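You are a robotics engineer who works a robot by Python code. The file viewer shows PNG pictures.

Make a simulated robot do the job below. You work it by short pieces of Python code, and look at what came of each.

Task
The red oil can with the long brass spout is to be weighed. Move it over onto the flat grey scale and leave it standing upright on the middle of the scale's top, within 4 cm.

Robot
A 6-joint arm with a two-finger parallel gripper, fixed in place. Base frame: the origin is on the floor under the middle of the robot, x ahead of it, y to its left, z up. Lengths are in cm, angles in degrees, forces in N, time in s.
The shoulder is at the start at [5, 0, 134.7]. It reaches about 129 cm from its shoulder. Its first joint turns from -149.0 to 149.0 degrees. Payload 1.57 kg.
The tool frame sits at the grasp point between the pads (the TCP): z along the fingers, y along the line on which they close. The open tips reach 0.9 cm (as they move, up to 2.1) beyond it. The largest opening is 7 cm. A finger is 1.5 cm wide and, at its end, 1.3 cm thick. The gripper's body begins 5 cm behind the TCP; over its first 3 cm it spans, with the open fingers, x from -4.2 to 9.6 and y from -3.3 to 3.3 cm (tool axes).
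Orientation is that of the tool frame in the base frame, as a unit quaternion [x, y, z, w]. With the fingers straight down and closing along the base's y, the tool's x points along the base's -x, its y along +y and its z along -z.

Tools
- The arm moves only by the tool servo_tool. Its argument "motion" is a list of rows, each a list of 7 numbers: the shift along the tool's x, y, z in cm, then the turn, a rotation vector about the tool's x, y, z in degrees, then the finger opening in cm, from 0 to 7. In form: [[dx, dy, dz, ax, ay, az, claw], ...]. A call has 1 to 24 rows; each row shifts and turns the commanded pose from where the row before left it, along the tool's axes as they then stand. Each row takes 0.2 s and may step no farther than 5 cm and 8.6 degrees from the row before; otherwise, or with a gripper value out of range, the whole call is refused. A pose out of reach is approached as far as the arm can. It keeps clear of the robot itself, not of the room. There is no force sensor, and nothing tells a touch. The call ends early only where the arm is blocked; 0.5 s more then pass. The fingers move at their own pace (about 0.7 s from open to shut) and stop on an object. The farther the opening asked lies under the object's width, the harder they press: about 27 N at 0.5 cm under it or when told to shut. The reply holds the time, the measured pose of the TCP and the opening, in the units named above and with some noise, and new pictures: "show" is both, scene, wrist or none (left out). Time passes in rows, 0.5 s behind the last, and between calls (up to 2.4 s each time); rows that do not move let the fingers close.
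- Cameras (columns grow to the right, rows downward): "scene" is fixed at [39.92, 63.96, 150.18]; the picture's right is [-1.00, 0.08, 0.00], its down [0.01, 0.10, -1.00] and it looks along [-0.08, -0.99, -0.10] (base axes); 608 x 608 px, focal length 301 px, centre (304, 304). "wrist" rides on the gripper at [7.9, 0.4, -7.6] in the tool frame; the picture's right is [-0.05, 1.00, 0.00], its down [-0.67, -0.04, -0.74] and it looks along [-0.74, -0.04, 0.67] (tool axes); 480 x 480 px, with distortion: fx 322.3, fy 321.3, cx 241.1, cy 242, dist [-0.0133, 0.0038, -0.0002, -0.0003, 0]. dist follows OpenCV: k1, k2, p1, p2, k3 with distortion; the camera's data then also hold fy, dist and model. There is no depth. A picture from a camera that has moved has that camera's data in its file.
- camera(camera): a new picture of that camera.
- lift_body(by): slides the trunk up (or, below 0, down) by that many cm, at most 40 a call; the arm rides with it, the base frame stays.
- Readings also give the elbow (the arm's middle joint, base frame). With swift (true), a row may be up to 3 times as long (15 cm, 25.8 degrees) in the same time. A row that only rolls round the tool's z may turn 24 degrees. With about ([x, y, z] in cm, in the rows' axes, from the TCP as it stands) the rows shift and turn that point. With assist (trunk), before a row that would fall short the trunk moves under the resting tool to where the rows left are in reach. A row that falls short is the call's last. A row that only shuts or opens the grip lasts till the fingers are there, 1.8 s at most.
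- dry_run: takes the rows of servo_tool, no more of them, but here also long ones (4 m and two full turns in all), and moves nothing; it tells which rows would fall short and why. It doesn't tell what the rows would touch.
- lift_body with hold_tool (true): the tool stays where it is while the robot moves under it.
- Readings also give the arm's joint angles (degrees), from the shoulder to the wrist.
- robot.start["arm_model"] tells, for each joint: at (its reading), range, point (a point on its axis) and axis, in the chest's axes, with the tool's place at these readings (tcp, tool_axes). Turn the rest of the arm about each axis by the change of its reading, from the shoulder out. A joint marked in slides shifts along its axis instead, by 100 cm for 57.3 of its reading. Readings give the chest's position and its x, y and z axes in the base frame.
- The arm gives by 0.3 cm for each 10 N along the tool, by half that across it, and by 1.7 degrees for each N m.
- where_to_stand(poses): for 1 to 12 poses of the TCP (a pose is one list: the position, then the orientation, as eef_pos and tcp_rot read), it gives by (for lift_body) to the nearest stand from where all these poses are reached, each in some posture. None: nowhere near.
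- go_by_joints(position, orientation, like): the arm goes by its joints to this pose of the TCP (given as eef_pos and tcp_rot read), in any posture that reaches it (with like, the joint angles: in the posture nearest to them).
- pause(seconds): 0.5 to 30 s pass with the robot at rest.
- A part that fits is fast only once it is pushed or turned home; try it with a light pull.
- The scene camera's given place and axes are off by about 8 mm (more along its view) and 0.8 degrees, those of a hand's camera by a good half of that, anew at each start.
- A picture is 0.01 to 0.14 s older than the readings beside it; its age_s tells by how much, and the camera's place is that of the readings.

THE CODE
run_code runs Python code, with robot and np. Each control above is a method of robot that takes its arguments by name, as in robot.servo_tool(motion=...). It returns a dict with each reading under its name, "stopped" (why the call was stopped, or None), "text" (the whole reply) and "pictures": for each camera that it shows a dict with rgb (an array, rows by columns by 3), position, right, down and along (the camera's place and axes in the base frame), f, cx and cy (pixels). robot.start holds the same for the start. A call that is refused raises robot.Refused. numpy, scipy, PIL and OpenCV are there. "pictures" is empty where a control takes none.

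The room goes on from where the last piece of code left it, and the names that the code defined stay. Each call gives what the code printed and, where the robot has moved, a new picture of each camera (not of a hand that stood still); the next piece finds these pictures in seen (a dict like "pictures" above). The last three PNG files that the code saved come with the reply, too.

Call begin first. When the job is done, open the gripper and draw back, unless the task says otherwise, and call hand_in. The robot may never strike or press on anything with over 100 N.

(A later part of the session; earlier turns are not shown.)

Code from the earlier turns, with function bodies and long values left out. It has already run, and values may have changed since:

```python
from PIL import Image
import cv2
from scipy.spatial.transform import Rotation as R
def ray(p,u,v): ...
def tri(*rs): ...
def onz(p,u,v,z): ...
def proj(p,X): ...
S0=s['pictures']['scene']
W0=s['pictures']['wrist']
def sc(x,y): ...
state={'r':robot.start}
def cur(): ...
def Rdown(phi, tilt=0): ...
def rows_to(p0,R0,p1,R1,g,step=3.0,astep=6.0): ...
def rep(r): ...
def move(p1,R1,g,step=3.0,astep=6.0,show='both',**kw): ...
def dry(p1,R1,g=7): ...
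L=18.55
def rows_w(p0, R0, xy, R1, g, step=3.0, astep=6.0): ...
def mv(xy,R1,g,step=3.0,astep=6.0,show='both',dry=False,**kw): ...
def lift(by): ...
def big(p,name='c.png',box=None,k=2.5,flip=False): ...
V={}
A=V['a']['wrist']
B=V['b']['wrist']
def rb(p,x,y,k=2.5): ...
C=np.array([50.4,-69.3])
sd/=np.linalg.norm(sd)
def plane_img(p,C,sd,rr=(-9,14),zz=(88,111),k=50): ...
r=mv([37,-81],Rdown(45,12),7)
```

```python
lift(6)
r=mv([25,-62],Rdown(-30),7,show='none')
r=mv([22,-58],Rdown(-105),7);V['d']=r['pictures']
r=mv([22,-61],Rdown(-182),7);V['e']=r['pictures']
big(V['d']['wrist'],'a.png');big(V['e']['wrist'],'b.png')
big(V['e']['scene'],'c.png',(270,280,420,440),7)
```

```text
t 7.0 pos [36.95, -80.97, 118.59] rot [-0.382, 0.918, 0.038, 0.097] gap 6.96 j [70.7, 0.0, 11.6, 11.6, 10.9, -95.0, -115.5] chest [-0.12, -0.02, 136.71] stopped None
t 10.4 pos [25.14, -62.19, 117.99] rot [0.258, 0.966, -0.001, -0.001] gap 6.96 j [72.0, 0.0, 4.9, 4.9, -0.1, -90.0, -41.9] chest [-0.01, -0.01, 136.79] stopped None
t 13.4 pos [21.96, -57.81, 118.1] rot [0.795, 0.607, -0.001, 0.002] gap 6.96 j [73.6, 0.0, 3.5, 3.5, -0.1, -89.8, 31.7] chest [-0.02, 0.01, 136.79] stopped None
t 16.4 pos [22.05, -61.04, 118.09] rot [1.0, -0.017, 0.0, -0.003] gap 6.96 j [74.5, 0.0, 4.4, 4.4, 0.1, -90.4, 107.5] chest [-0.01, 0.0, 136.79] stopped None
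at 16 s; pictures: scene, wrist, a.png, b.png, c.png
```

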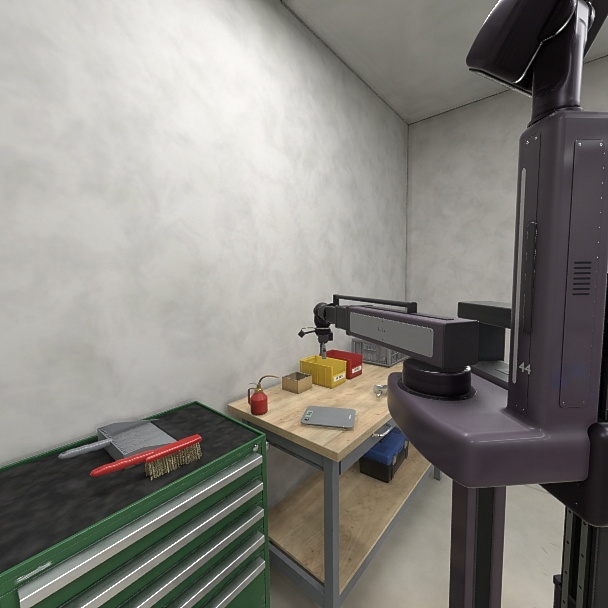

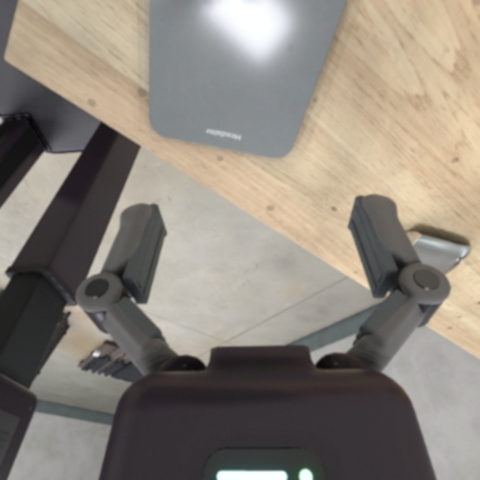

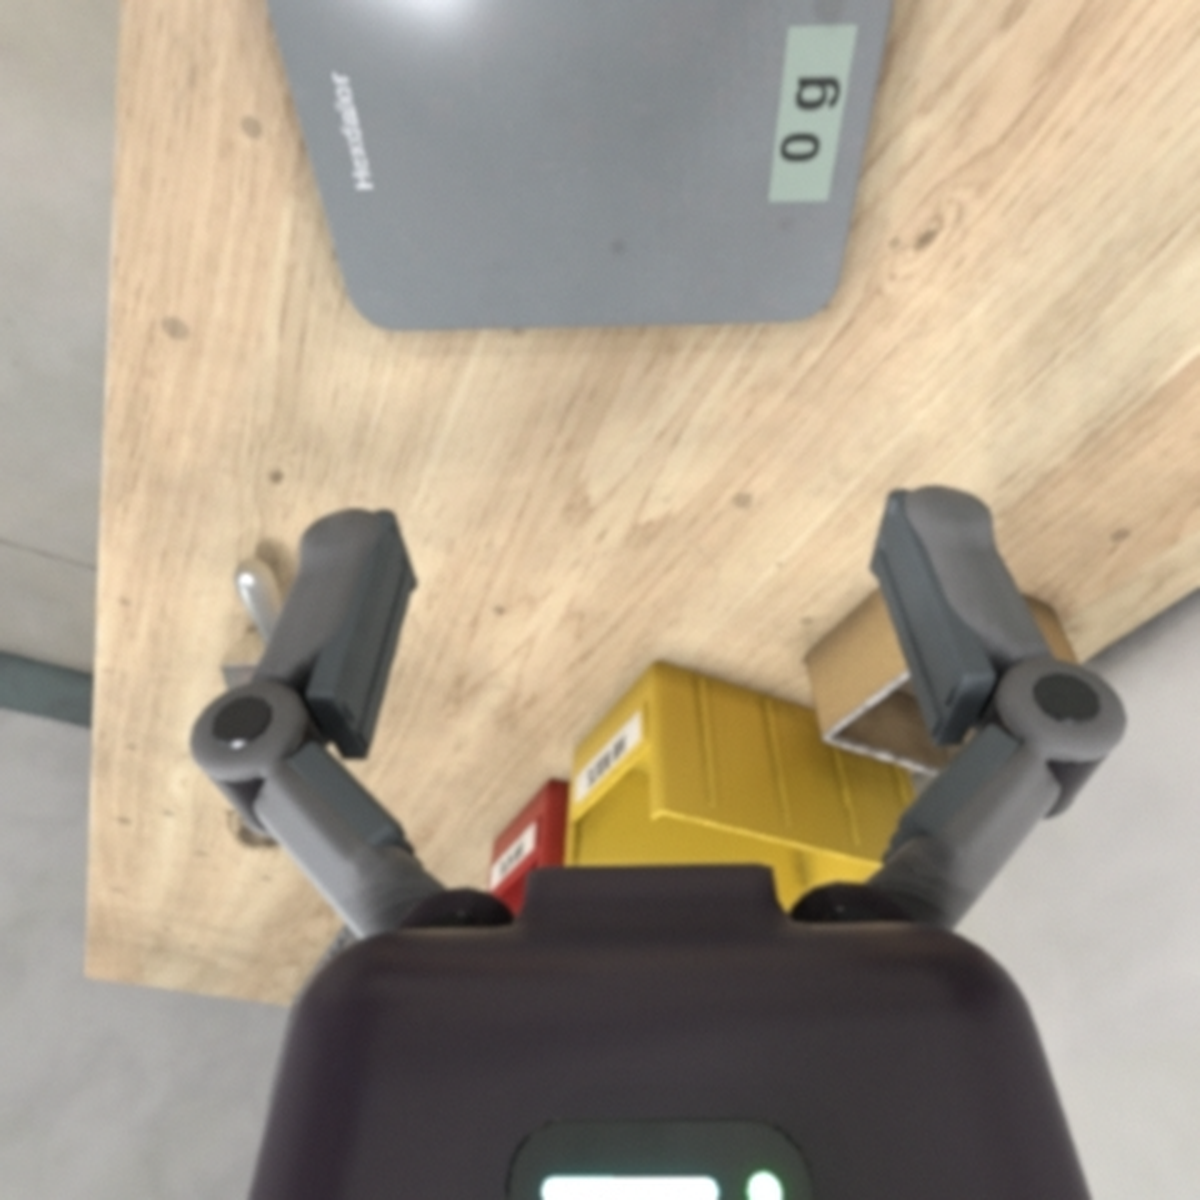

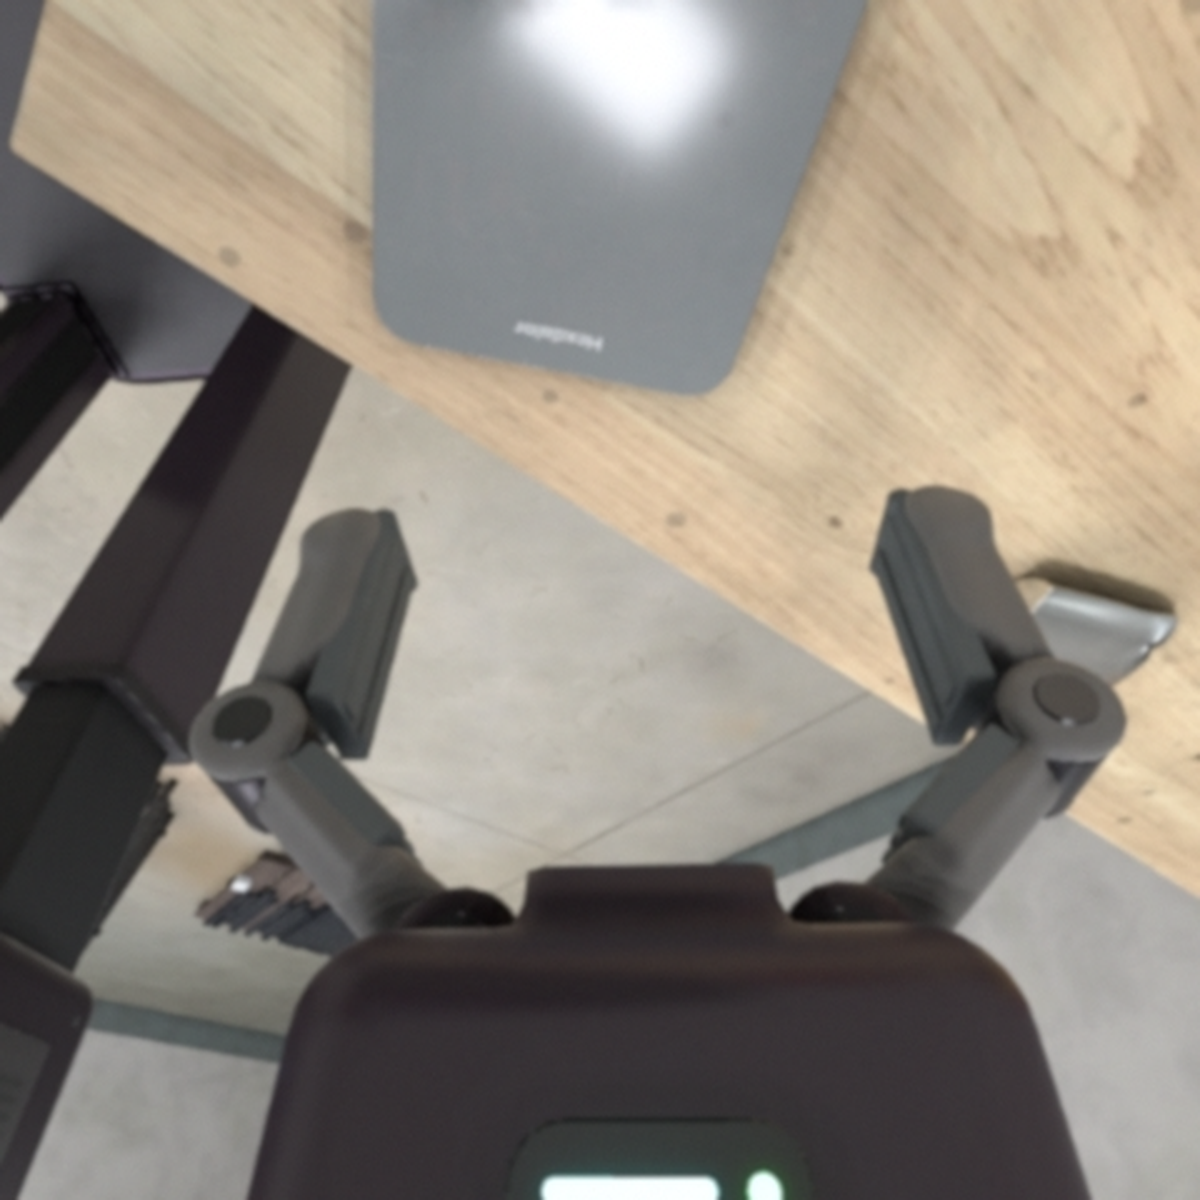

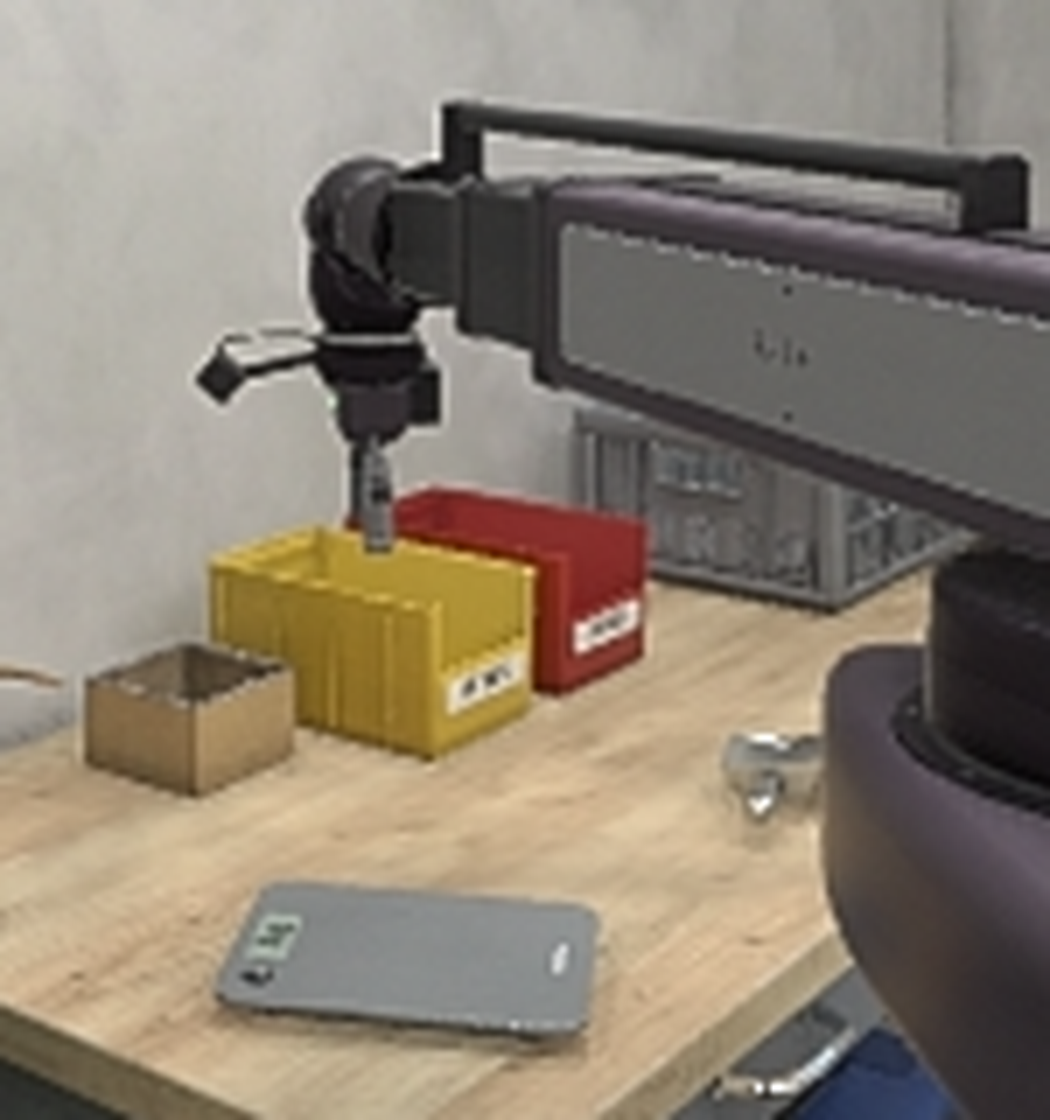

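```python
from scipy.optimize import least_squares
Cc=V['c']['wrist'];D=V['d']['wrist'];E=V['e']['wrist']
views={'0':W0,'a':A,'b':B,'c':Cc,'d':D,'e':E}
obs={'k1':{'0':(299,271),'a':(677,356),'b':(874,391),'c':(883,326)},
'k2':{'0':(35,78),'a':(475,229),'b':(899,157),'c':(972,73),'d':(926,237)},
'k3':{'a':(159,506),'b':(345,233),'c':(293,68),'d':(1120,536)},
'k4':{'d':(251,127),'e':(550,396)},'k5':{'d':(175,327),'e':(676,520)},'k6':{'d':(276,476),'e':(835,522)},
'T':{'a':(774,94),'b':(1160,296)},
'd1':{'a':(532,113),'b':(1072,142),'d':(829,201)},'d2':{'a':(698,125),'b':(1115,266),'d':(857,25)},
'd3':{'a':(533,33),'b':(1143,98),'d':(769,201)},'d4':{'a':(709,46),'b':(1179,230),'d':(789,26)},
'logo':{'d':(352,131),'e':(558,336)}}
def corr(p,x):
    M=np.stack([p['right'],p['down'],p['along']],1)
    M2=M@R.from_rotvec(np.radians(x[:3])).as_matrix()
    q=dict(p);q['right'],q['down'],q['along']=M2.T;q['position']=np.array(p['position'])+M@x[3:6];return q
names=list(obs)
X0=np.array([tri(*[rb(views[v],*uv) for v,uv in obs[n].items()])[0] for n in names])
def res(x):
    out=list(x[:3]/0.4)+list(x[3:6]/0.3)
    P=x[6:].reshape(-1,3)
    for n,X in zip(names,P):
        for v,uv in obs[n].items():
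            out+=list((proj(corr(views[v],x),X)[0]-((np.array(uv)+.5)/2.5-.5))/1.0)
    return np.array(out)
sol=least_squares(res,np.r_[np.zeros(6),X0.ravel()],loss='soft_l1')
cx=sol.x[:6];print(cx.round(2),'rms',np.sqrt(np.mean(sol.fun[6:]**2)),np.abs(sol.fun).max())
for n,X,x0 in zip(names,sol.x[6:].reshape(-1,3),X0): print(n,X.round(2),x0)
def top_img(p,z,xr,yr,k=30):
    xs=np.arange(xr[0],xr[1],1/k);ys=np.arange(yr[1],yr[0],-1/k)
    XX,YY=np.meshgrid(xs,ys);X=np.stack([XX,YY,XX*0+z],-1).reshape(-1,3)
    uv=proj(p,X).reshape(*XX.shape,2).astype(np.float32)
    return cv2.remap(p['rgb'],uv[...,0],uv[...,1],cv2.INTER_CUBIC).copy()
def grid(im,xr,yr,k=30,st=2):
    for x in range(int(xr[0]),int(xr[1])+1,st):
        u=int((x-xr[0])*k);cv2.line(im,(u,0),(u,im.shape[0]),(90,90,220),1);cv2.putText(im,str(x),(u+2,14),0,.45,(255,0,0),1)
    for y in range(int(yr[0]),int(yr[1])+1,st):
        v=int((yr[1]-y)*k);cv2.line(im,(0,v),(im.shape[1],v),(90,90,220),1);cv2.putText(im,str(y),(2,v-2),0,.45,(255,0,0),1)
    return im
xr,yr=(2,38),(-76,-42)
ims=[top_img(corr(p,cx),92.4,xr,yr).astype(float) for p in (W0,A,B,D,E)]
w=sum((i.sum(2)>0)*1.0 for i in ims)
Image.fromarray(grid((sum(ims)/np.maximum(w,1)[...,None]).astype(np.uint8),xr,yr)).save('a.png')
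```

```text
[-0.15 -0.8  -0.22 -0.16 -0.47 -0.18] rms 5.648565326194047 29.809219485604274
k1 [ 40.41 -61.84  89.55] [ 40.4  -61.11  90.02]
k2 [ 32.61 -69.11  89.54] [ 32.76 -68.58  90.31]
k3 [ 43.81 -86.19  95.34] [ 41.91 -85.56  96.27]
k4 [  6.97 -55.76  89.57] [  7.52 -56.48  90.59]
k5 [ -2.16 -62.02  89.6 ] [ -1.28 -62.63  90.66]
k6 [ -3.04 -71.44  89.69] [ -1.93 -71.73  90.94]
T [ 29.89 -56.82  91.53] [ 29.88 -56.47  92.5 ]
d1 [ 28.55 -65.24  91.5 ] [ 28.71 -64.96  92.84]
d2 [ 30.26 -59.52  91.45] [ 30.31 -59.42  92.89]
d3 [ 26.28 -64.49  91.49] [ 26.49 -64.24  92.84]
d4 [ 27.99 -58.81  91.4 ] [ 28.1  -58.74  92.87]
logo [ 11.4  -56.87  91.32] [ 11.89 -57.5   92.51]
at 16 s; pictures: a.png
```

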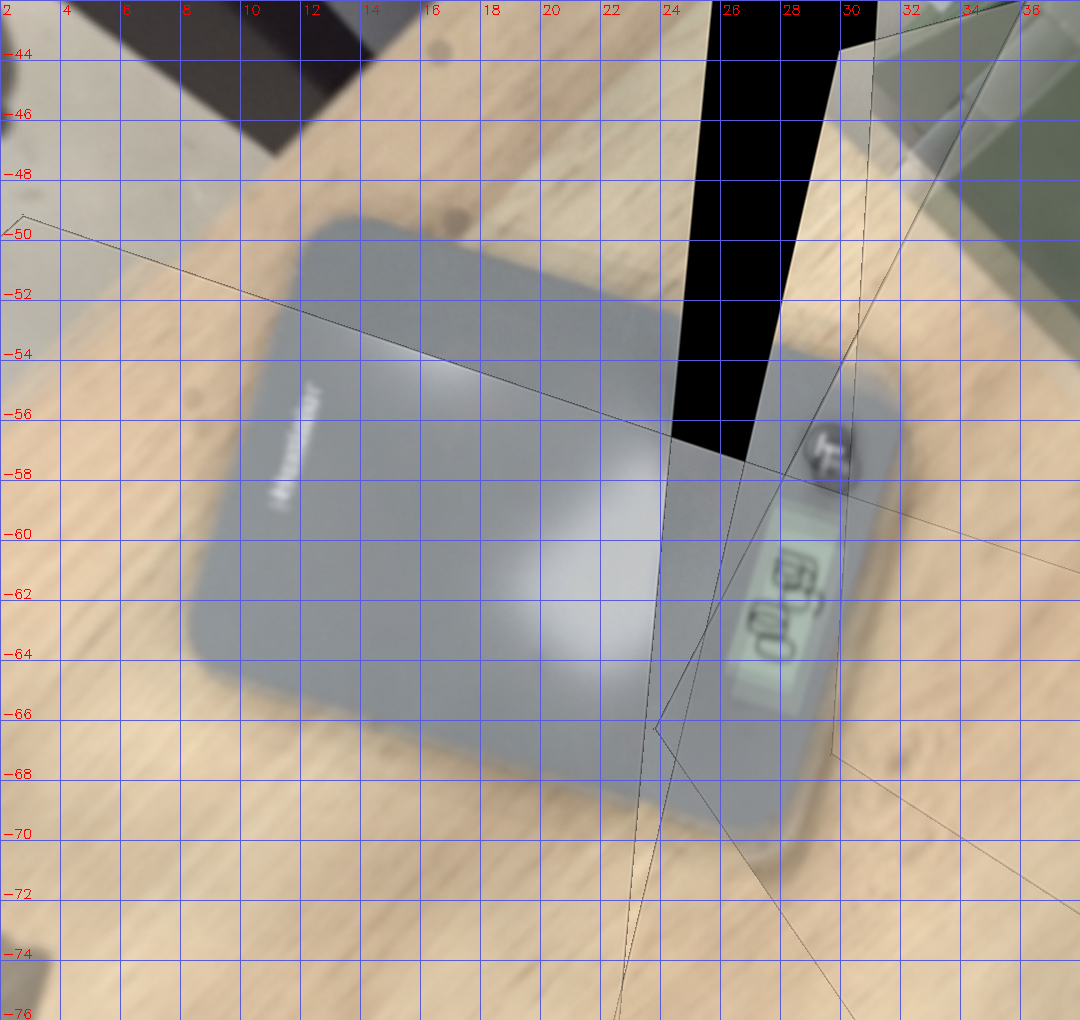

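```python
obs['k3']={'a':(159,506),'d':(1120,536)}
obs['k3b']={'b':(345,233),'c':(293,68)}
obs['k7']={'b':(928,133),'c':(1016,47)}
obs['tc']={'0':(160,655),'a':(486,711),'c':(241,430)}
obs['collar']={'0':(132,607),'a':(554,680),'b':(621,597),'c':(596,540)}
obs['sh']={'0':(165,540),'a':(559,612),'b':(621,530),'c':(597,462)}
obs['lever']={'a':(514,760),'b':(487,648),'c':(449,585)}
def fit():
    global names,cx,sol,P
    names=list(obs)
    X0=np.array([tri(*[rb(views[v],*uv) for v,uv in obs[n].items()])[0] for n in names])
    sol=least_squares(res,np.r_[np.zeros(6),X0.ravel()],loss='soft_l1')
    cx=sol.x[:6];print(cx.round(2),'rms',np.sqrt(np.mean(sol.fun[6:]**2)),np.abs(sol.fun).max())
    P=dict(zip(names,sol.x[6:].reshape(-1,3)))
    for n,x0 in zip(names,X0): print(n,P[n].round(2),x0,[np.round(proj(corr(views[v],cx),P[n])[0]-((np.array(uv)+.5)/2.5-.5),1).tolist() for v,uv in obs[n].items()])
fit()
# finger features in the tool frame
p0,R0=cur()
for cc in (np.zeros(6),cx):
    q=corr(E,cc)
    for nm,uv,x in [('tipL',(391,512),.75),('tipR',(893,492),.75),('tipL2',(416,580),-.75),('tipR2',(871,567),-.75),('knL',(243,719),.9),('knR',(1065,698),.9)]:
        o,d=rb(q,*uv);o=R0.inv().apply(o-p0);d=R0.inv().apply(d)
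        print(nm,(o+d*(x-o[0])/d[0]).round(2))
```

```text
[ 0.22 -0.7  -0.18 -0.23 -0.33 -0.  ] rms 0.4407521249880425 1.7531343150959058
k1 [ 40.41 -61.84  89.43] [ 40.4  -61.11  90.02] [[-0.3, 0.6], [0.4, -0.6], [0.2, -0.3], [-0.3, 0.1]]
k2 [ 32.62 -69.09  89.47] [ 32.76 -68.58  90.31] [[0.2, 0.8], [0.1, -1.3], [0.2, 0.4], [-0.2, -0.1], [-0.3, 0.8]]
k3 [ 43.32 -91.89  89.26] [ 42.26 -88.74  92.55] [[0.1, -0.6], [0.4, 0.4]]
k4 [  6.95 -55.77  89.41] [  7.52 -56.48  90.59] [[-0.2, 0.3], [-0.2, -0.4]]
k5 [ -2.16 -62.04  89.4 ] [ -1.28 -62.63  90.66] [[-0.2, 0.4], [-0.2, -0.5]]
k6 [ -3.03 -71.46  89.47] [ -1.93 -71.73  90.94] [[-0.2, 0.3], [-0.1, -0.4]]
T [ 29.9  -56.84  91.47] [ 29.88 -56.47  92.5 ] [[-0.2, -0.2], [-0.1, 0.3]]
d1 [ 28.55 -65.24  91.44] [ 28.71 -64.96  92.84] [[-0.1, -0.7], [-0.2, 0.4], [0.2, 0.2]]
d2 [ 30.27 -59.54  91.38] [ 30.31 -59.42  92.89] [[0.1, -0.9], [-0.2, 0.4], [0.4, 0.3]]
d3 [ 26.29 -64.5   91.44] [ 26.49 -64.24  92.84] [[0.1, -0.5], [-0.1, 0.1], [0.6, 0.2]]
d4 [ 28.   -58.82  91.35] [ 28.1  -58.74  92.87] [[0.2, -0.5], [-0.2, 0.2], [0.4, 0.2]]
logo [ 11.4  -56.87  91.24] [ 11.89 -57.5   92.51] [[-0.6, 0.7], [-0.5, -1.2]]
k3b [ 47.68 -85.94  89.35] [ 48.23 -85.15  88.45] [[0.4, -0.2], [-0.3, 0.1]]
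k7 [ 31.29 -69.22  90.14] [ 31.11 -68.33  90.11] [[0.6, -0.8], [-0.6, 0.4]]
tc [ 66.39 -80.58  89.42] [ 66.75 -79.63  89.62] [[0.2, 0.2], [-0.4, 0.1], [0.2, -0.1]]
collar [ 50.34 -70.08  99.85] [ 50.42 -69.3  100.2 ] [[-0.2, 0.2], [0.4, -0.6], [0.2, -0.6], [-0.5, 0.8]]
sh [ 50.24 -70.07  95.68] [ 50.32 -69.25  96.03] [[0.2, 0.7], [-0.1, 0.7], [0.3, -0.4], [0.1, -0.6]]
lever [ 55.34 -73.69 101.07] [ 55.33 -72.96 101.44] [[-0.0, 0.3], [1.2, -0.1], [-0.7, -0.1]]
tipL [ 0.75 -3.03  0.63]
tipR [0.75 3.75 0.62]
tipL2 [-0.75 -3.05  0.77]
tipR2 [-0.75  3.76  0.69]
knL [ 0.9  -3.98 -2.83]
knR [ 0.9   4.64 -2.87]
tipL [ 0.75 -3.52  1.21]
tipR [0.75 3.51 1.22]
tipL2 [-0.75 -3.53  1.3 ]
tipR2 [-0.75  3.49  1.25]
knL [ 0.9  -4.48 -2.4 ]
knR [ 0.9   4.46 -2.4 ]
at 16 s; pictures: none, as the robot has not moved
```

```python
AZ=-2.5;PITCH=22
def Rg(az,p=PITCH): return Rdown(az-180,-(90-p))
mv([30,-62],Rg(AZ),7,dry=True)
r=mv([16,-60],Rg(AZ),7);V['f']=r['pictures']
r=mv([39,-69.6],Rg(AZ),7);V['g']=r['pictures']
big(V['f']['wrist'],'a.png');big(V['g']['wrist'],'b.png')
```

```text
every row is in reach
t 19.2 pos [15.99, -60.01, 129.82] rot [0.828, -0.019, 0.56, 0.011] gap 6.96 j [96.0, 0.0, 3.3, 3.3, 68.0, -93.3, 88.8] chest [-0.01, -0.01, 136.83] stopped None
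t 21.5 pos [38.79, -69.78, 129.74] rot [0.83, -0.016, 0.558, 0.014] gap 6.96 j [76.5, 0.0, 6.6, 6.6, 67.0, -75.3, 95.9] chest [-0.02, 0.01, 136.83] stopped None
at 21 s; pictures: scene, wrist, a.png, b.png
```

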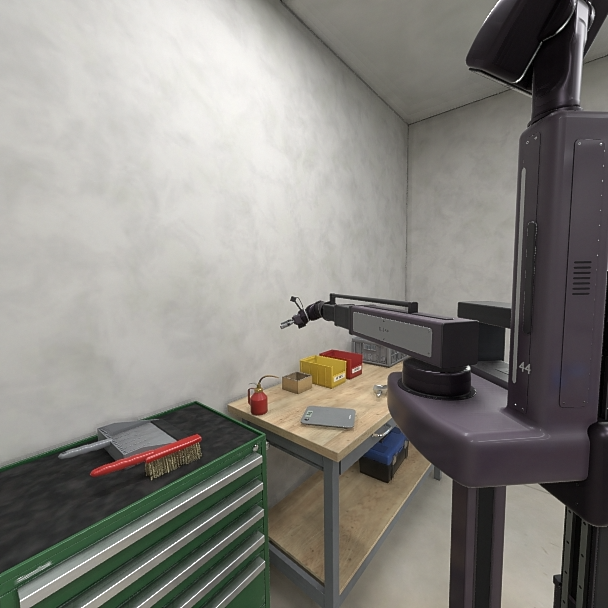

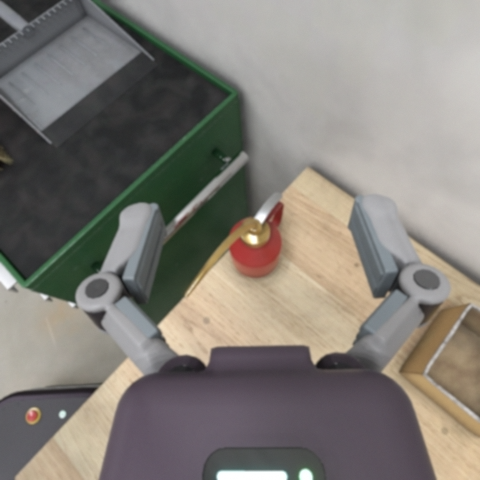

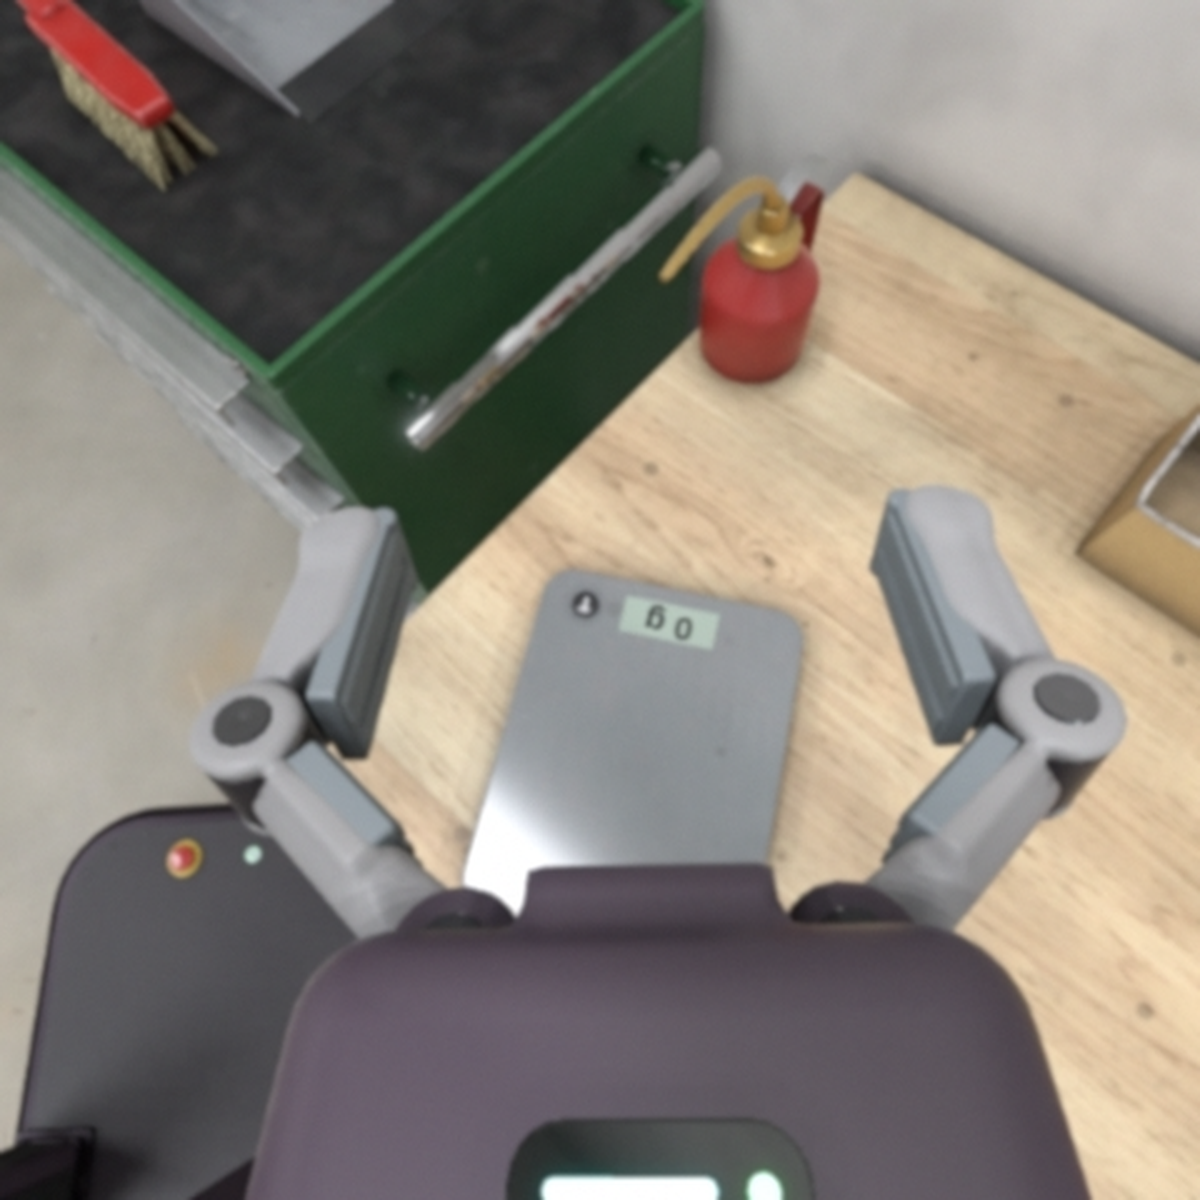

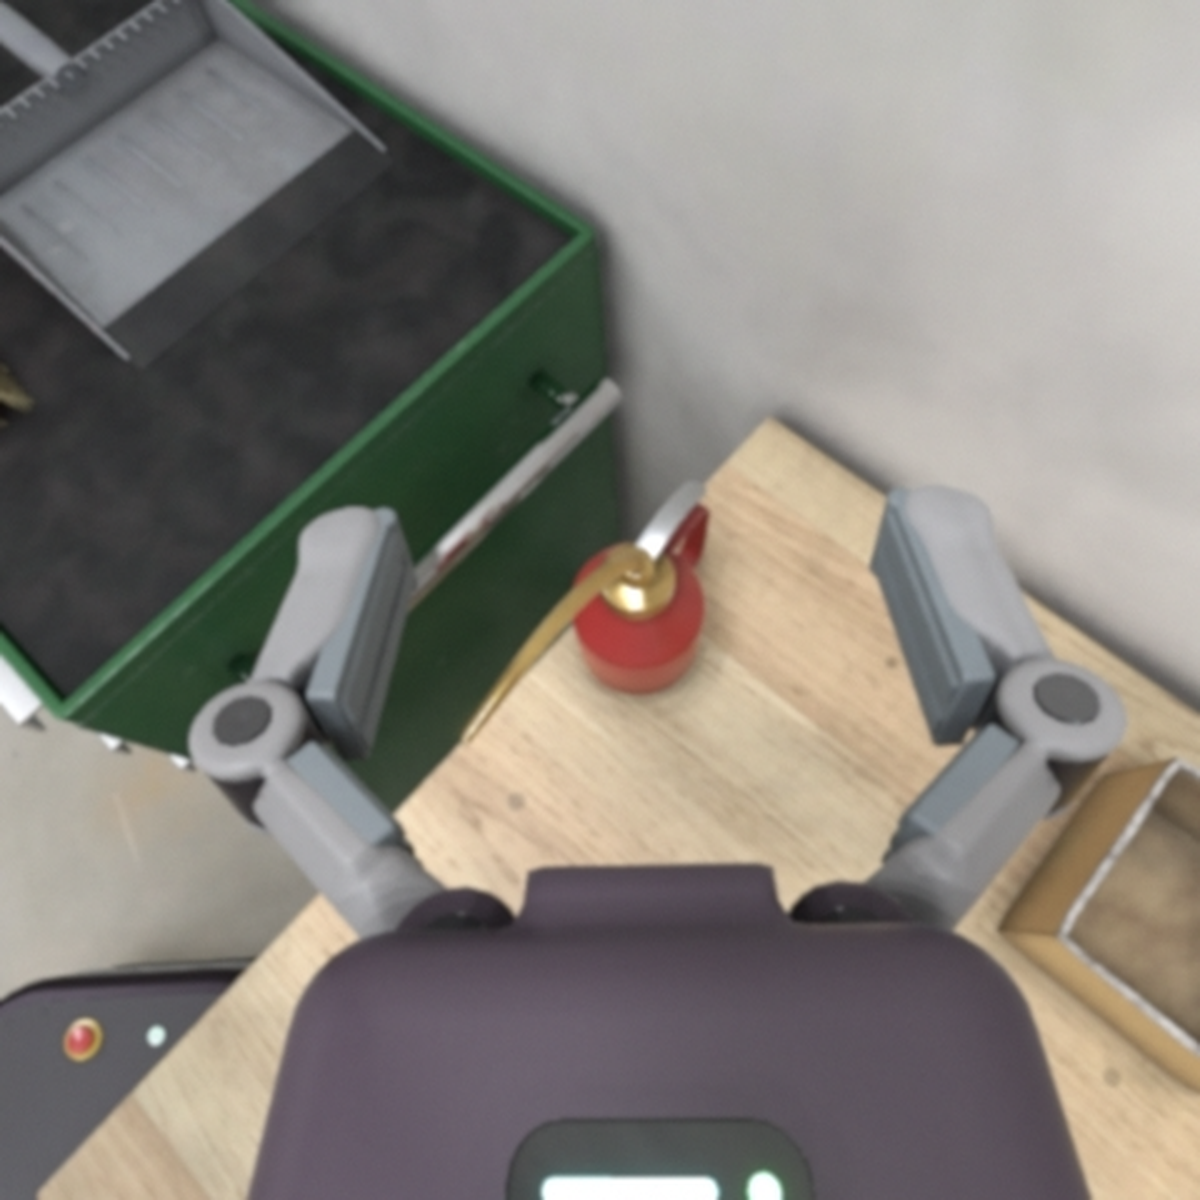

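```python
F=V['f']['wrist'];G=V['g']['wrist'];views.update(f=F,g=G)
obs.pop('k7')
obs['k1'].update(f=(651,468),g=(516,801));obs['k2'].update(f=(767,561));obs['k3b'].update(f=(1067,401))
obs['T'].update(f=(585,604));obs['d1'].update(f=(719,613));obs['d2'].update(f=(626,596));obs['d3'].update(f=(713,650));obs['d4'].update(f=(619,631))
obs['tc'].update(f=(858,173),g=(771,418))
obs['collar'].update(f=(770,238),g=(638,585));obs['sh'].update(f=(760,283),g=(639,611))
obs['tip']={'a':(688,670),'f':(665,278),'g':(468,738)}
obs['lever'].update(g=(697,482))
obs['k8']={'c':(112,105),'b':(210,281),'f':(973,356),'g':(891,662)}
fit()
p0,R0=cur()
q=corr(G,cx)
for nm,uv,x in [('tipL',(391,512),.75),('tipR',(893,492),.75),('tipL2',(416,580),-.75),('tipR2',(871,567),-.75)]:
    o,d=rb(q,*uv);o=R0.inv().apply(o-p0);d=R0.inv().apply(d)
    print(nm,(o+d*(x-o[0])/d[0]).round(2))
r=mv([35,-69.5],Rg(AZ),7,show='none')
lift(-16)
V['h']={'wrist':robot.camera(camera='wrist')['pictures']['wrist']}
big(V['h']['wrist'],'a.png')
```

```text
[ 0.04 -0.76 -0.17 -0.24 -0.1  -0.34] rms 4.753538729105317 42.81923776765322
k1 [ 40.45 -61.88  89.88] [ 40.27 -61.81  90.3 ] [[-0.2, 0.9], [0.5, -0.5], [0.1, -0.5], [-0.6, 0.7], [-0.2, 1.0], [0.5, 0.5]]
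k2 [ 32.62 -69.14  89.87] [ 32.69 -68.85  90.36] [[0.2, 0.8], [0.0, -1.4], [0.3, -0.2], [-0.4, 0.4], [0.0, 0.8], [0.1, 1.0]]
k3 [ 43.23 -91.86  89.81] [ 42.26 -88.74  92.55] [[0.1, -0.7], [0.5, 0.5]]
k4 [  6.97 -55.75  89.94] [  7.52 -56.48  90.59] [[-0.2, 0.2], [-0.2, -0.3]]
k5 [ -2.13 -61.99  89.95] [ -1.28 -62.63  90.66] [[-0.2, 0.4], [-0.2, -0.5]]
k6 [ -3.03 -71.4   90.01] [ -1.93 -71.73  90.94] [[-0.1, 0.2], [-0.1, -0.3]]
T [ 29.93 -56.86  91.89] [ 29.62 -57.16  93.14] [[-0.1, 0.0], [-0.0, 0.1], [-0.0, 0.2]]
d1 [ 28.57 -65.27  91.87] [ 28.58 -65.27  92.79] [[-0.1, -0.4], [-0.1, 0.2], [0.7, 0.3], [-0.3, 0.6]]
d2 [ 30.28 -59.55  91.8 ] [ 30.17 -59.7   92.86] [[0.2, -0.7], [-0.0, 0.1], [0.9, 0.2], [0.2, 0.3]]
d3 [ 26.3  -64.53  91.84] [ 26.33 -64.58  92.75] [[0.1, -0.3], [0.0, -0.4], [1.1, 0.3], [-1.2, -0.1]]
d4 [ 28.01 -58.84  91.75] [ 27.96 -59.04  92.82] [[0.2, -0.4], [-0.0, -0.2], [0.9, 0.3], [-0.5, 0.0]]
logo [ 11.4  -56.84  91.74] [ 11.89 -57.5   92.51] [[-0.5, 0.6], [-0.5, -1.1]]
k3b [ 41.84 -86.54  99.17] [ 39.15 -85.73 101.58] [[-6.0, -16.2], [0.8, 0.3], [-3.2, -24.6]]
tc [ 66.36 -80.68  89.91] [ 66.27 -80.47  89.85] [[0.1, -0.1], [-0.6, -0.1], [0.1, 0.1], [-0.7, -0.1], [0.3, -0.1]]
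collar [ 50.3  -70.15 100.32] [ 50.04 -69.97 100.49] [[-0.5, 0.2], [0.1, -0.7], [0.2, -0.9], [-0.4, 1.3], [-0.7, 0.6], [0.1, -0.7]]
sh [ 50.24 -70.13  96.15] [ 50.   -69.92  96.37] [[0.2, 0.8], [-0.2, 0.7], [0.3, -0.5], [0.1, -0.0], [0.1, 1.8], [-0.0, -0.3]]
lever [ 55.44 -73.73 101.46] [ 54.87 -73.42 101.83] [[0.4, 0.1], [0.9, -0.3], [-1.0, 0.2], [0.3, 0.2]]
tip [ 41.15 -62.66 107.88] [ 41.13 -63.02 107.78] [[-1.1, 0.2], [-1.4, 0.5], [-0.3, -0.2]]
k8 [ 58.01 -90.96  82.49] [ 48.71 -87.77  91.95] [[0.4, -6.0], [2.5, 0.5], [0.1, -19.7], [6.2, -42.8]]
tipL [ 0.75 -3.47  0.99]
tipR [0.75 3.61 1.01]
tipL2 [-0.75 -3.48  1.07]
tipR2 [-0.75  3.58  1.02]
t 22.5 pos [35.07, -69.3, 129.85] rot [0.828, -0.019, 0.56, 0.011] gap 6.96 j [79.4, 0.0, 6.2, 6.2, 67.7, -78.0, 95.1] chest [0.0, 0.01, 136.83] stopped None
t 24.7 pos [35.16, -69.3, 113.68] rot [0.828, -0.019, 0.561, 0.011] gap 6.96 j [79.3, 0.0, 6.2, 6.2, 67.8, -77.9, 95.1] chest [-0.0, -0.08, 120.71] stopped None
at 25 s; pictures: scene, wrist, a.png
```

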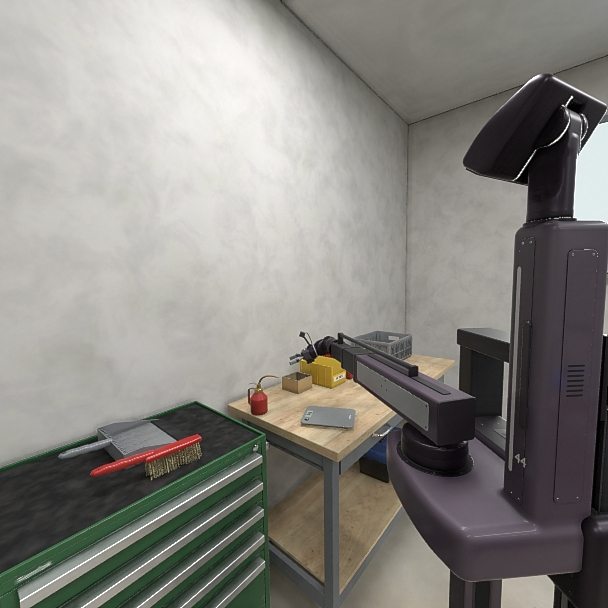

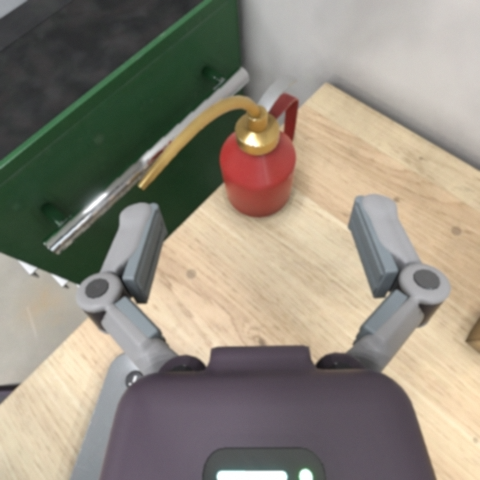

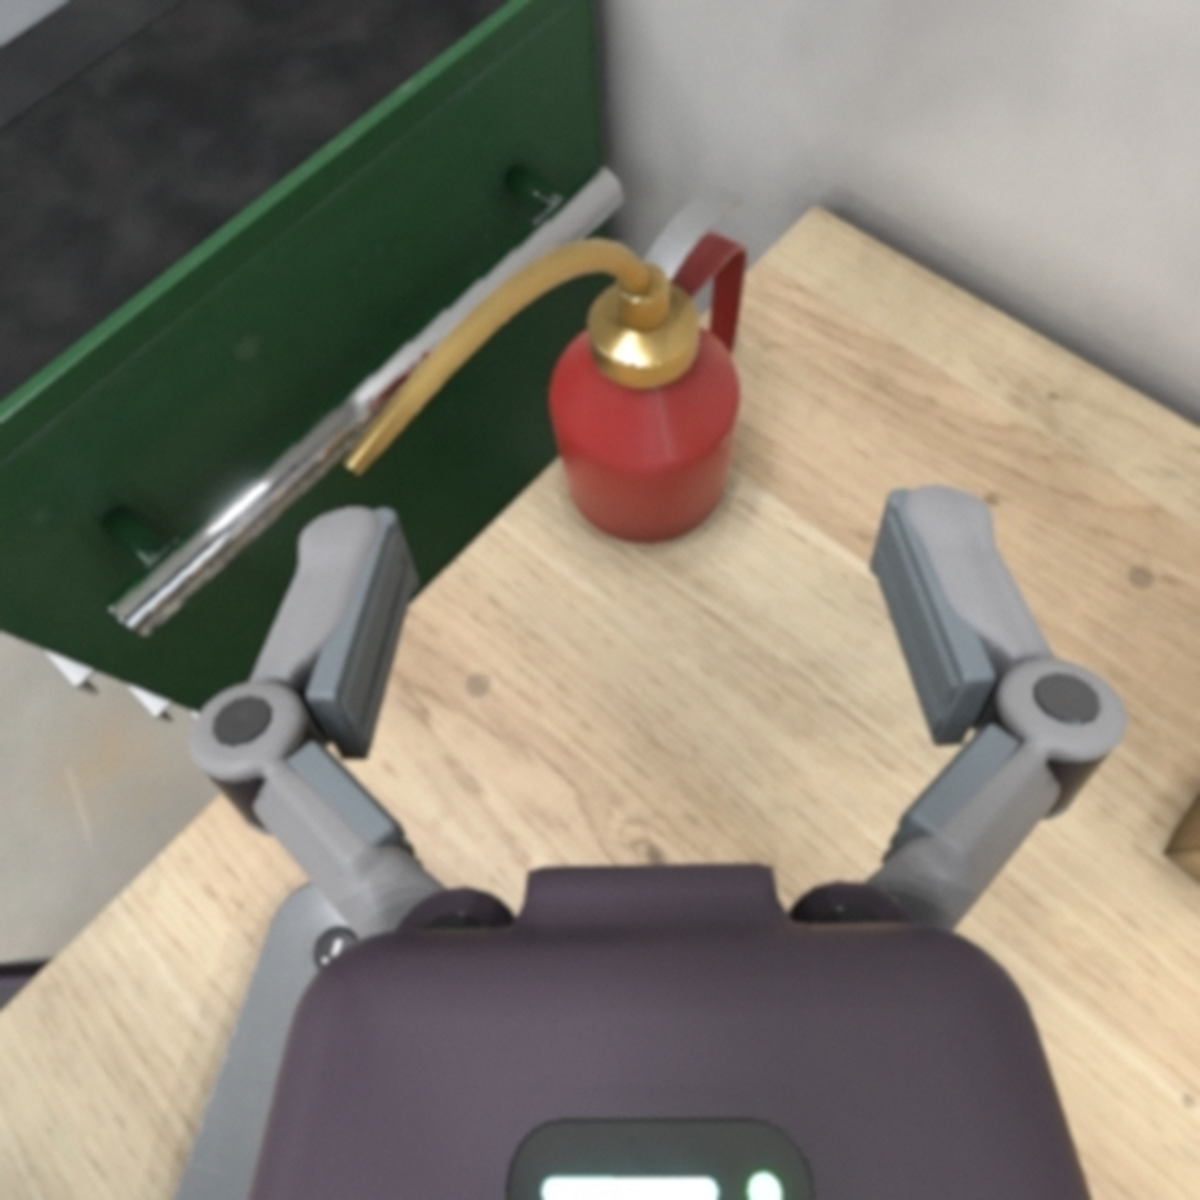

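```python
H=V['h']['wrist'];views['h']=H
obs['k3'].update(f=(1067,401),h=(1141,576))
obs['k3b']={'b':(345,233),'c':(293,68),'f':(973,356),'g':(891,662),'h':(992,499)}
obs['k8']={'c':(112,105),'b':(210,281),'h':(1053,396)}
obs['k1'].update(h=(477,684));obs['tc'].update(h=(817,207));obs['tip'].update(h=(355,468))
obs['collar'].update(h=(644,334));obs['T'].update(h=(335,948))
fit()
lift(-8)
V['i']={'wrist':robot.camera(camera='wrist')['pictures']['wrist']}
def circ(c,r,z,n=60):
    t=np.linspace(0,2*np.pi,n);return np.stack([c[0]+r*np.cos(t),c[1]+r*np.sin(t),t*0+z],1)
def overlay(p,curves,k=6,half=70,ctr=None):
    q=corr(p,cx)
    u,v=proj(q,ctr)[0];x0,y0=int(u-half),int(v-half)
    im=np.array(Image.fromarray(p['rgb']).crop((x0,y0,x0+2*half,y0+2*half)).resize((2*half*k,2*half*k),Image.LANCZOS))
    for c in curves:
        uv=(proj(q,c)-[x0,y0]+.5)*k-.5
        for a in uv: cv2.circle(im,(int(round(a[0])),int(round(a[1]))),1,(0,255,255),-1)
    return im
C=np.array([50.28,-70.13])
def model(C,dz=0): return [circ(C,1.95,99.25+dz),circ(C,1.95,100.65+dz),circ(C,3.9,96.1+dz),circ(C,3.8,89.95+dz),circ(C,.85,102.8+dz)]
ims=[overlay(p,model(C),k=5,half=60,ctr=[*C,98]) for p in (Cc,A,H,V['i']['wrist'])]
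Image.fromarray(np.vstack([np.hstack(ims[:2]),np.hstack(ims[2:])])).save('a.png')
```

```text
[-0.06 -0.69 -0.14 -0.29 -0.15 -0.37] rms 0.5174801232756654 1.7214604701929472
k1 [ 40.44 -61.87  89.9 ] [ 40.28 -61.94  90.26] [[-0.2, 0.9], [0.6, -0.5], [0.2, -0.5], [-0.5, 0.8], [-0.3, 0.7], [0.6, 0.3], [0.2, 0.1]]
k2 [ 32.62 -69.14  89.87] [ 32.69 -68.85  90.36] [[0.2, 0.8], [0.1, -1.4], [0.3, -0.3], [-0.4, 0.5], [0.0, 0.8], [0.0, 0.8]]
k3 [ 43.18 -91.66  90.01] [ 43.85 -92.62  89.16] [[0.6, -0.4], [0.5, 0.2], [-0.1, 0.0], [0.5, 0.3]]
k4 [  6.98 -55.74  89.98] [  7.52 -56.48  90.59] [[-0.2, 0.2], [-0.2, -0.4]]
k5 [ -2.11 -61.99  90.  ] [ -1.28 -62.63  90.66] [[-0.3, 0.4], [-0.2, -0.6]]
k6 [ -3.02 -71.4   90.06] [ -1.93 -71.73  90.94] [[-0.2, 0.3], [-0.1, -0.4]]
T [ 29.9  -56.85  91.94] [ 29.76 -57.3   92.83] [[0.2, -0.1], [0.3, 0.1], [-0.1, -0.0], [0.6, -0.2]]
d1 [ 28.56 -65.28  91.86] [ 28.58 -65.27  92.79] [[-0.0, -0.4], [-0.1, 0.1], [0.7, 0.3], [-0.4, 0.4]]
d2 [ 30.27 -59.55  91.8 ] [ 30.17 -59.7   92.86] [[0.3, -0.8], [-0.1, 0.0], [0.9, 0.3], [0.1, 0.1]]
d3 [ 26.29 -64.54  91.84] [ 26.33 -64.58  92.75] [[0.1, -0.3], [0.0, -0.4], [1.0, 0.4], [-1.2, -0.3]]
d4 [ 28.   -58.84  91.75] [ 27.96 -59.04  92.82] [[0.3, -0.5], [-0.1, -0.3], [0.9, 0.4], [-0.6, -0.2]]
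logo [ 11.41 -56.84  91.77] [ 11.89 -57.5   92.51] [[-0.5, 0.6], [-0.5, -1.1]]
k3b [ 47.62 -86.03  89.89] [ 46.24 -85.56  92.23] [[-0.0, -0.8], [-0.4, 0.9], [-0.3, 0.3], [0.5, 0.5], [-0.4, -0.0]]
tc [ 66.29 -80.68  89.92] [ 66.2  -80.65  89.85] [[-0.2, -0.4], [-0.7, -0.6], [0.2, -0.2], [-0.8, -0.2], [0.2, -0.1], [-0.2, -1.0]]
collar [ 50.3  -70.18 100.33] [ 50.   -70.11 100.49] [[-0.5, 0.2], [0.0, -0.8], [0.2, -1.1], [-0.3, 1.2], [-0.6, 0.4], [0.3, -0.8], [-0.3, -0.0]]
sh [ 50.24 -70.14  96.16] [ 50.   -69.92  96.37] [[0.2, 0.8], [-0.2, 0.6], [0.3, -0.6], [0.2, -0.1], [0.1, 1.5], [0.1, -0.5]]
lever [ 55.43 -73.75 101.48] [ 54.87 -73.42 101.83] [[0.3, -0.0], [1.0, -0.3], [-0.8, 0.3], [0.4, 0.1]]
tip [ 41.12 -62.7  107.86] [ 41.16 -63.08 107.63] [[-1.3, -0.2], [-1.1, 0.6], [0.3, -0.0], [-0.5, -0.4]]
k8 [ 52.95 -90.2   89.83] [ 50.79 -89.04  92.57] [[-0.1, 0.6], [-0.0, -1.1], [-0.2, 0.0]]
t 25.9 pos [35.09, -69.26, 105.73] rot [0.828, -0.019, 0.56, 0.011] gap 6.96 j [79.4, 0.0, 6.2, 6.2, 67.7, -77.9, 95.1] chest [-0.11, 0.05, 112.67] stopped None
at 26 s; pictures: scene, wrist, a.png
```

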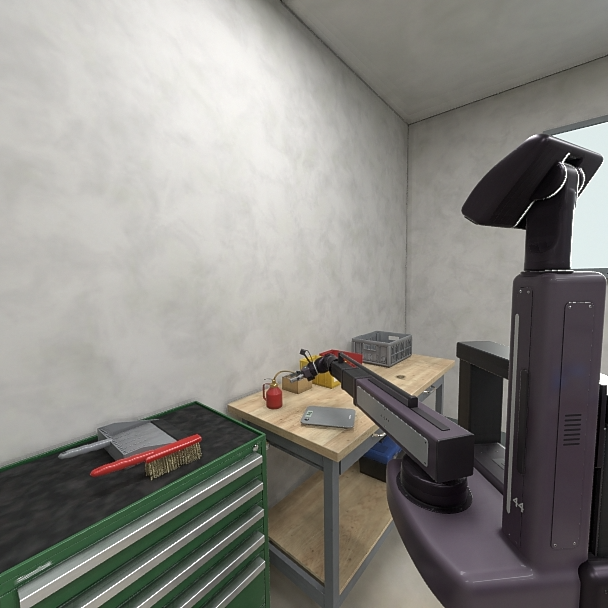

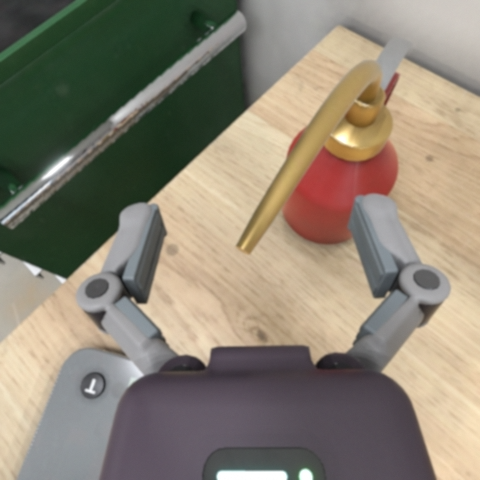

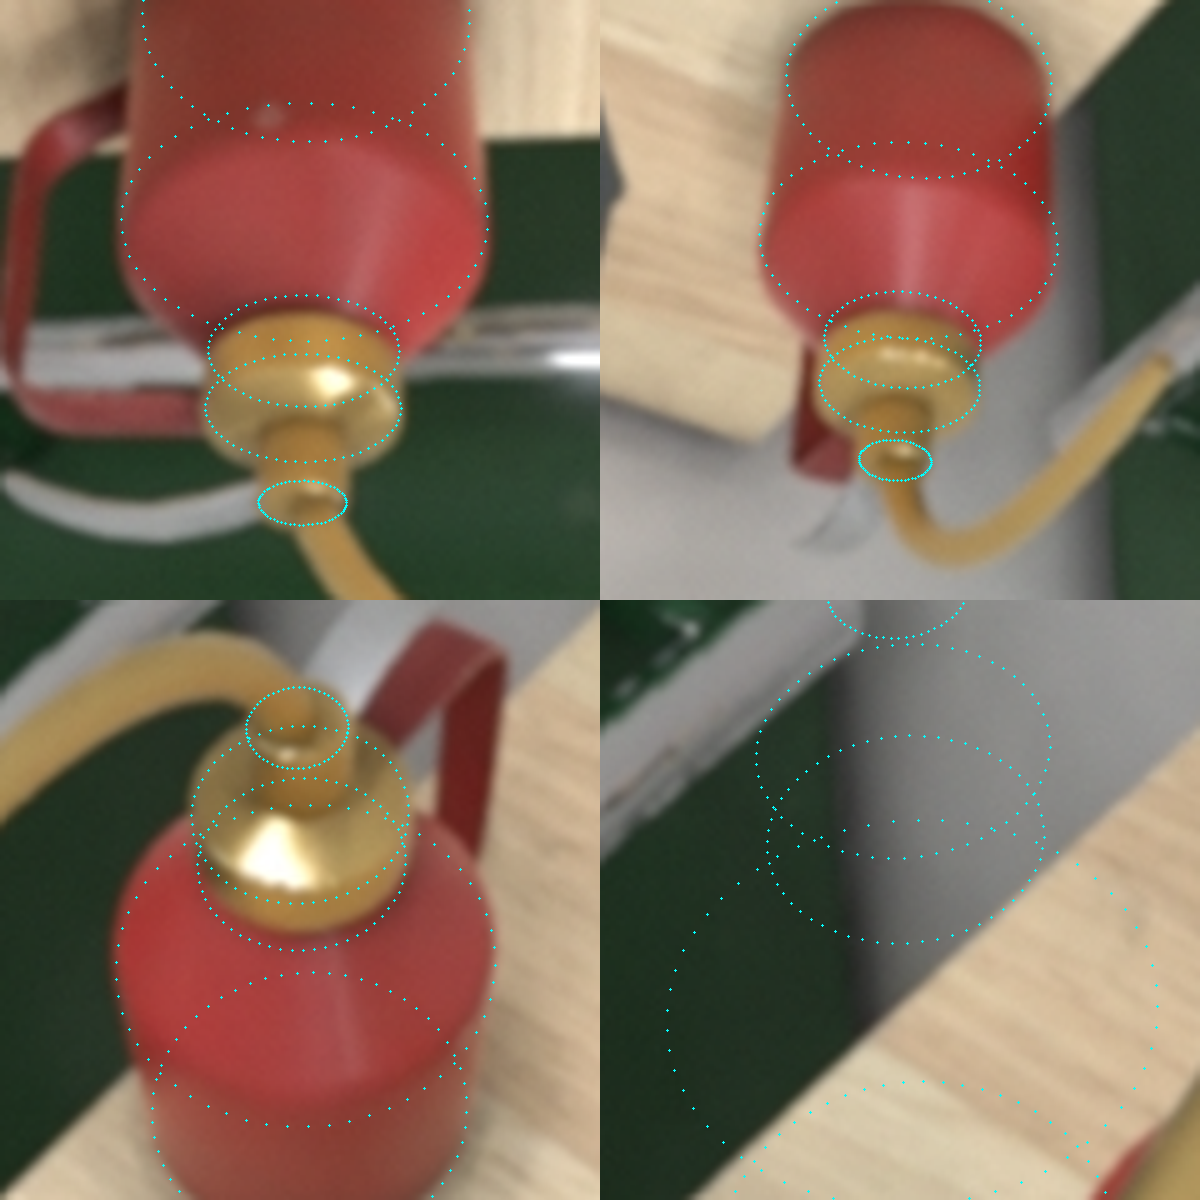

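```python
I=V['i']['wrist']
r=robot.pause(seconds=2);state['r']=r;rep(r)
J=robot.camera(camera='wrist')['pictures']['wrist'];SJ=robot.camera(camera='scene')['pictures']['scene']
print('diff',np.abs(I['rgb'].astype(int)-J['rgb']).mean())
big(J,'a.png');big(SJ,'b.png',(225,335,365,445),8)
```

```text
t 27.9 pos [35.03, -69.34, 105.96] rot [0.828, -0.019, 0.56, 0.011] gap 6.96 j [79.4, 0.0, 6.2, 6.2, 67.6, -77.9, 95.1] chest [0.05, -0.01, 112.78] stopped None
diff 14.229457465277777
at 28 s; pictures: scene, wrist, a.png, b.png
```

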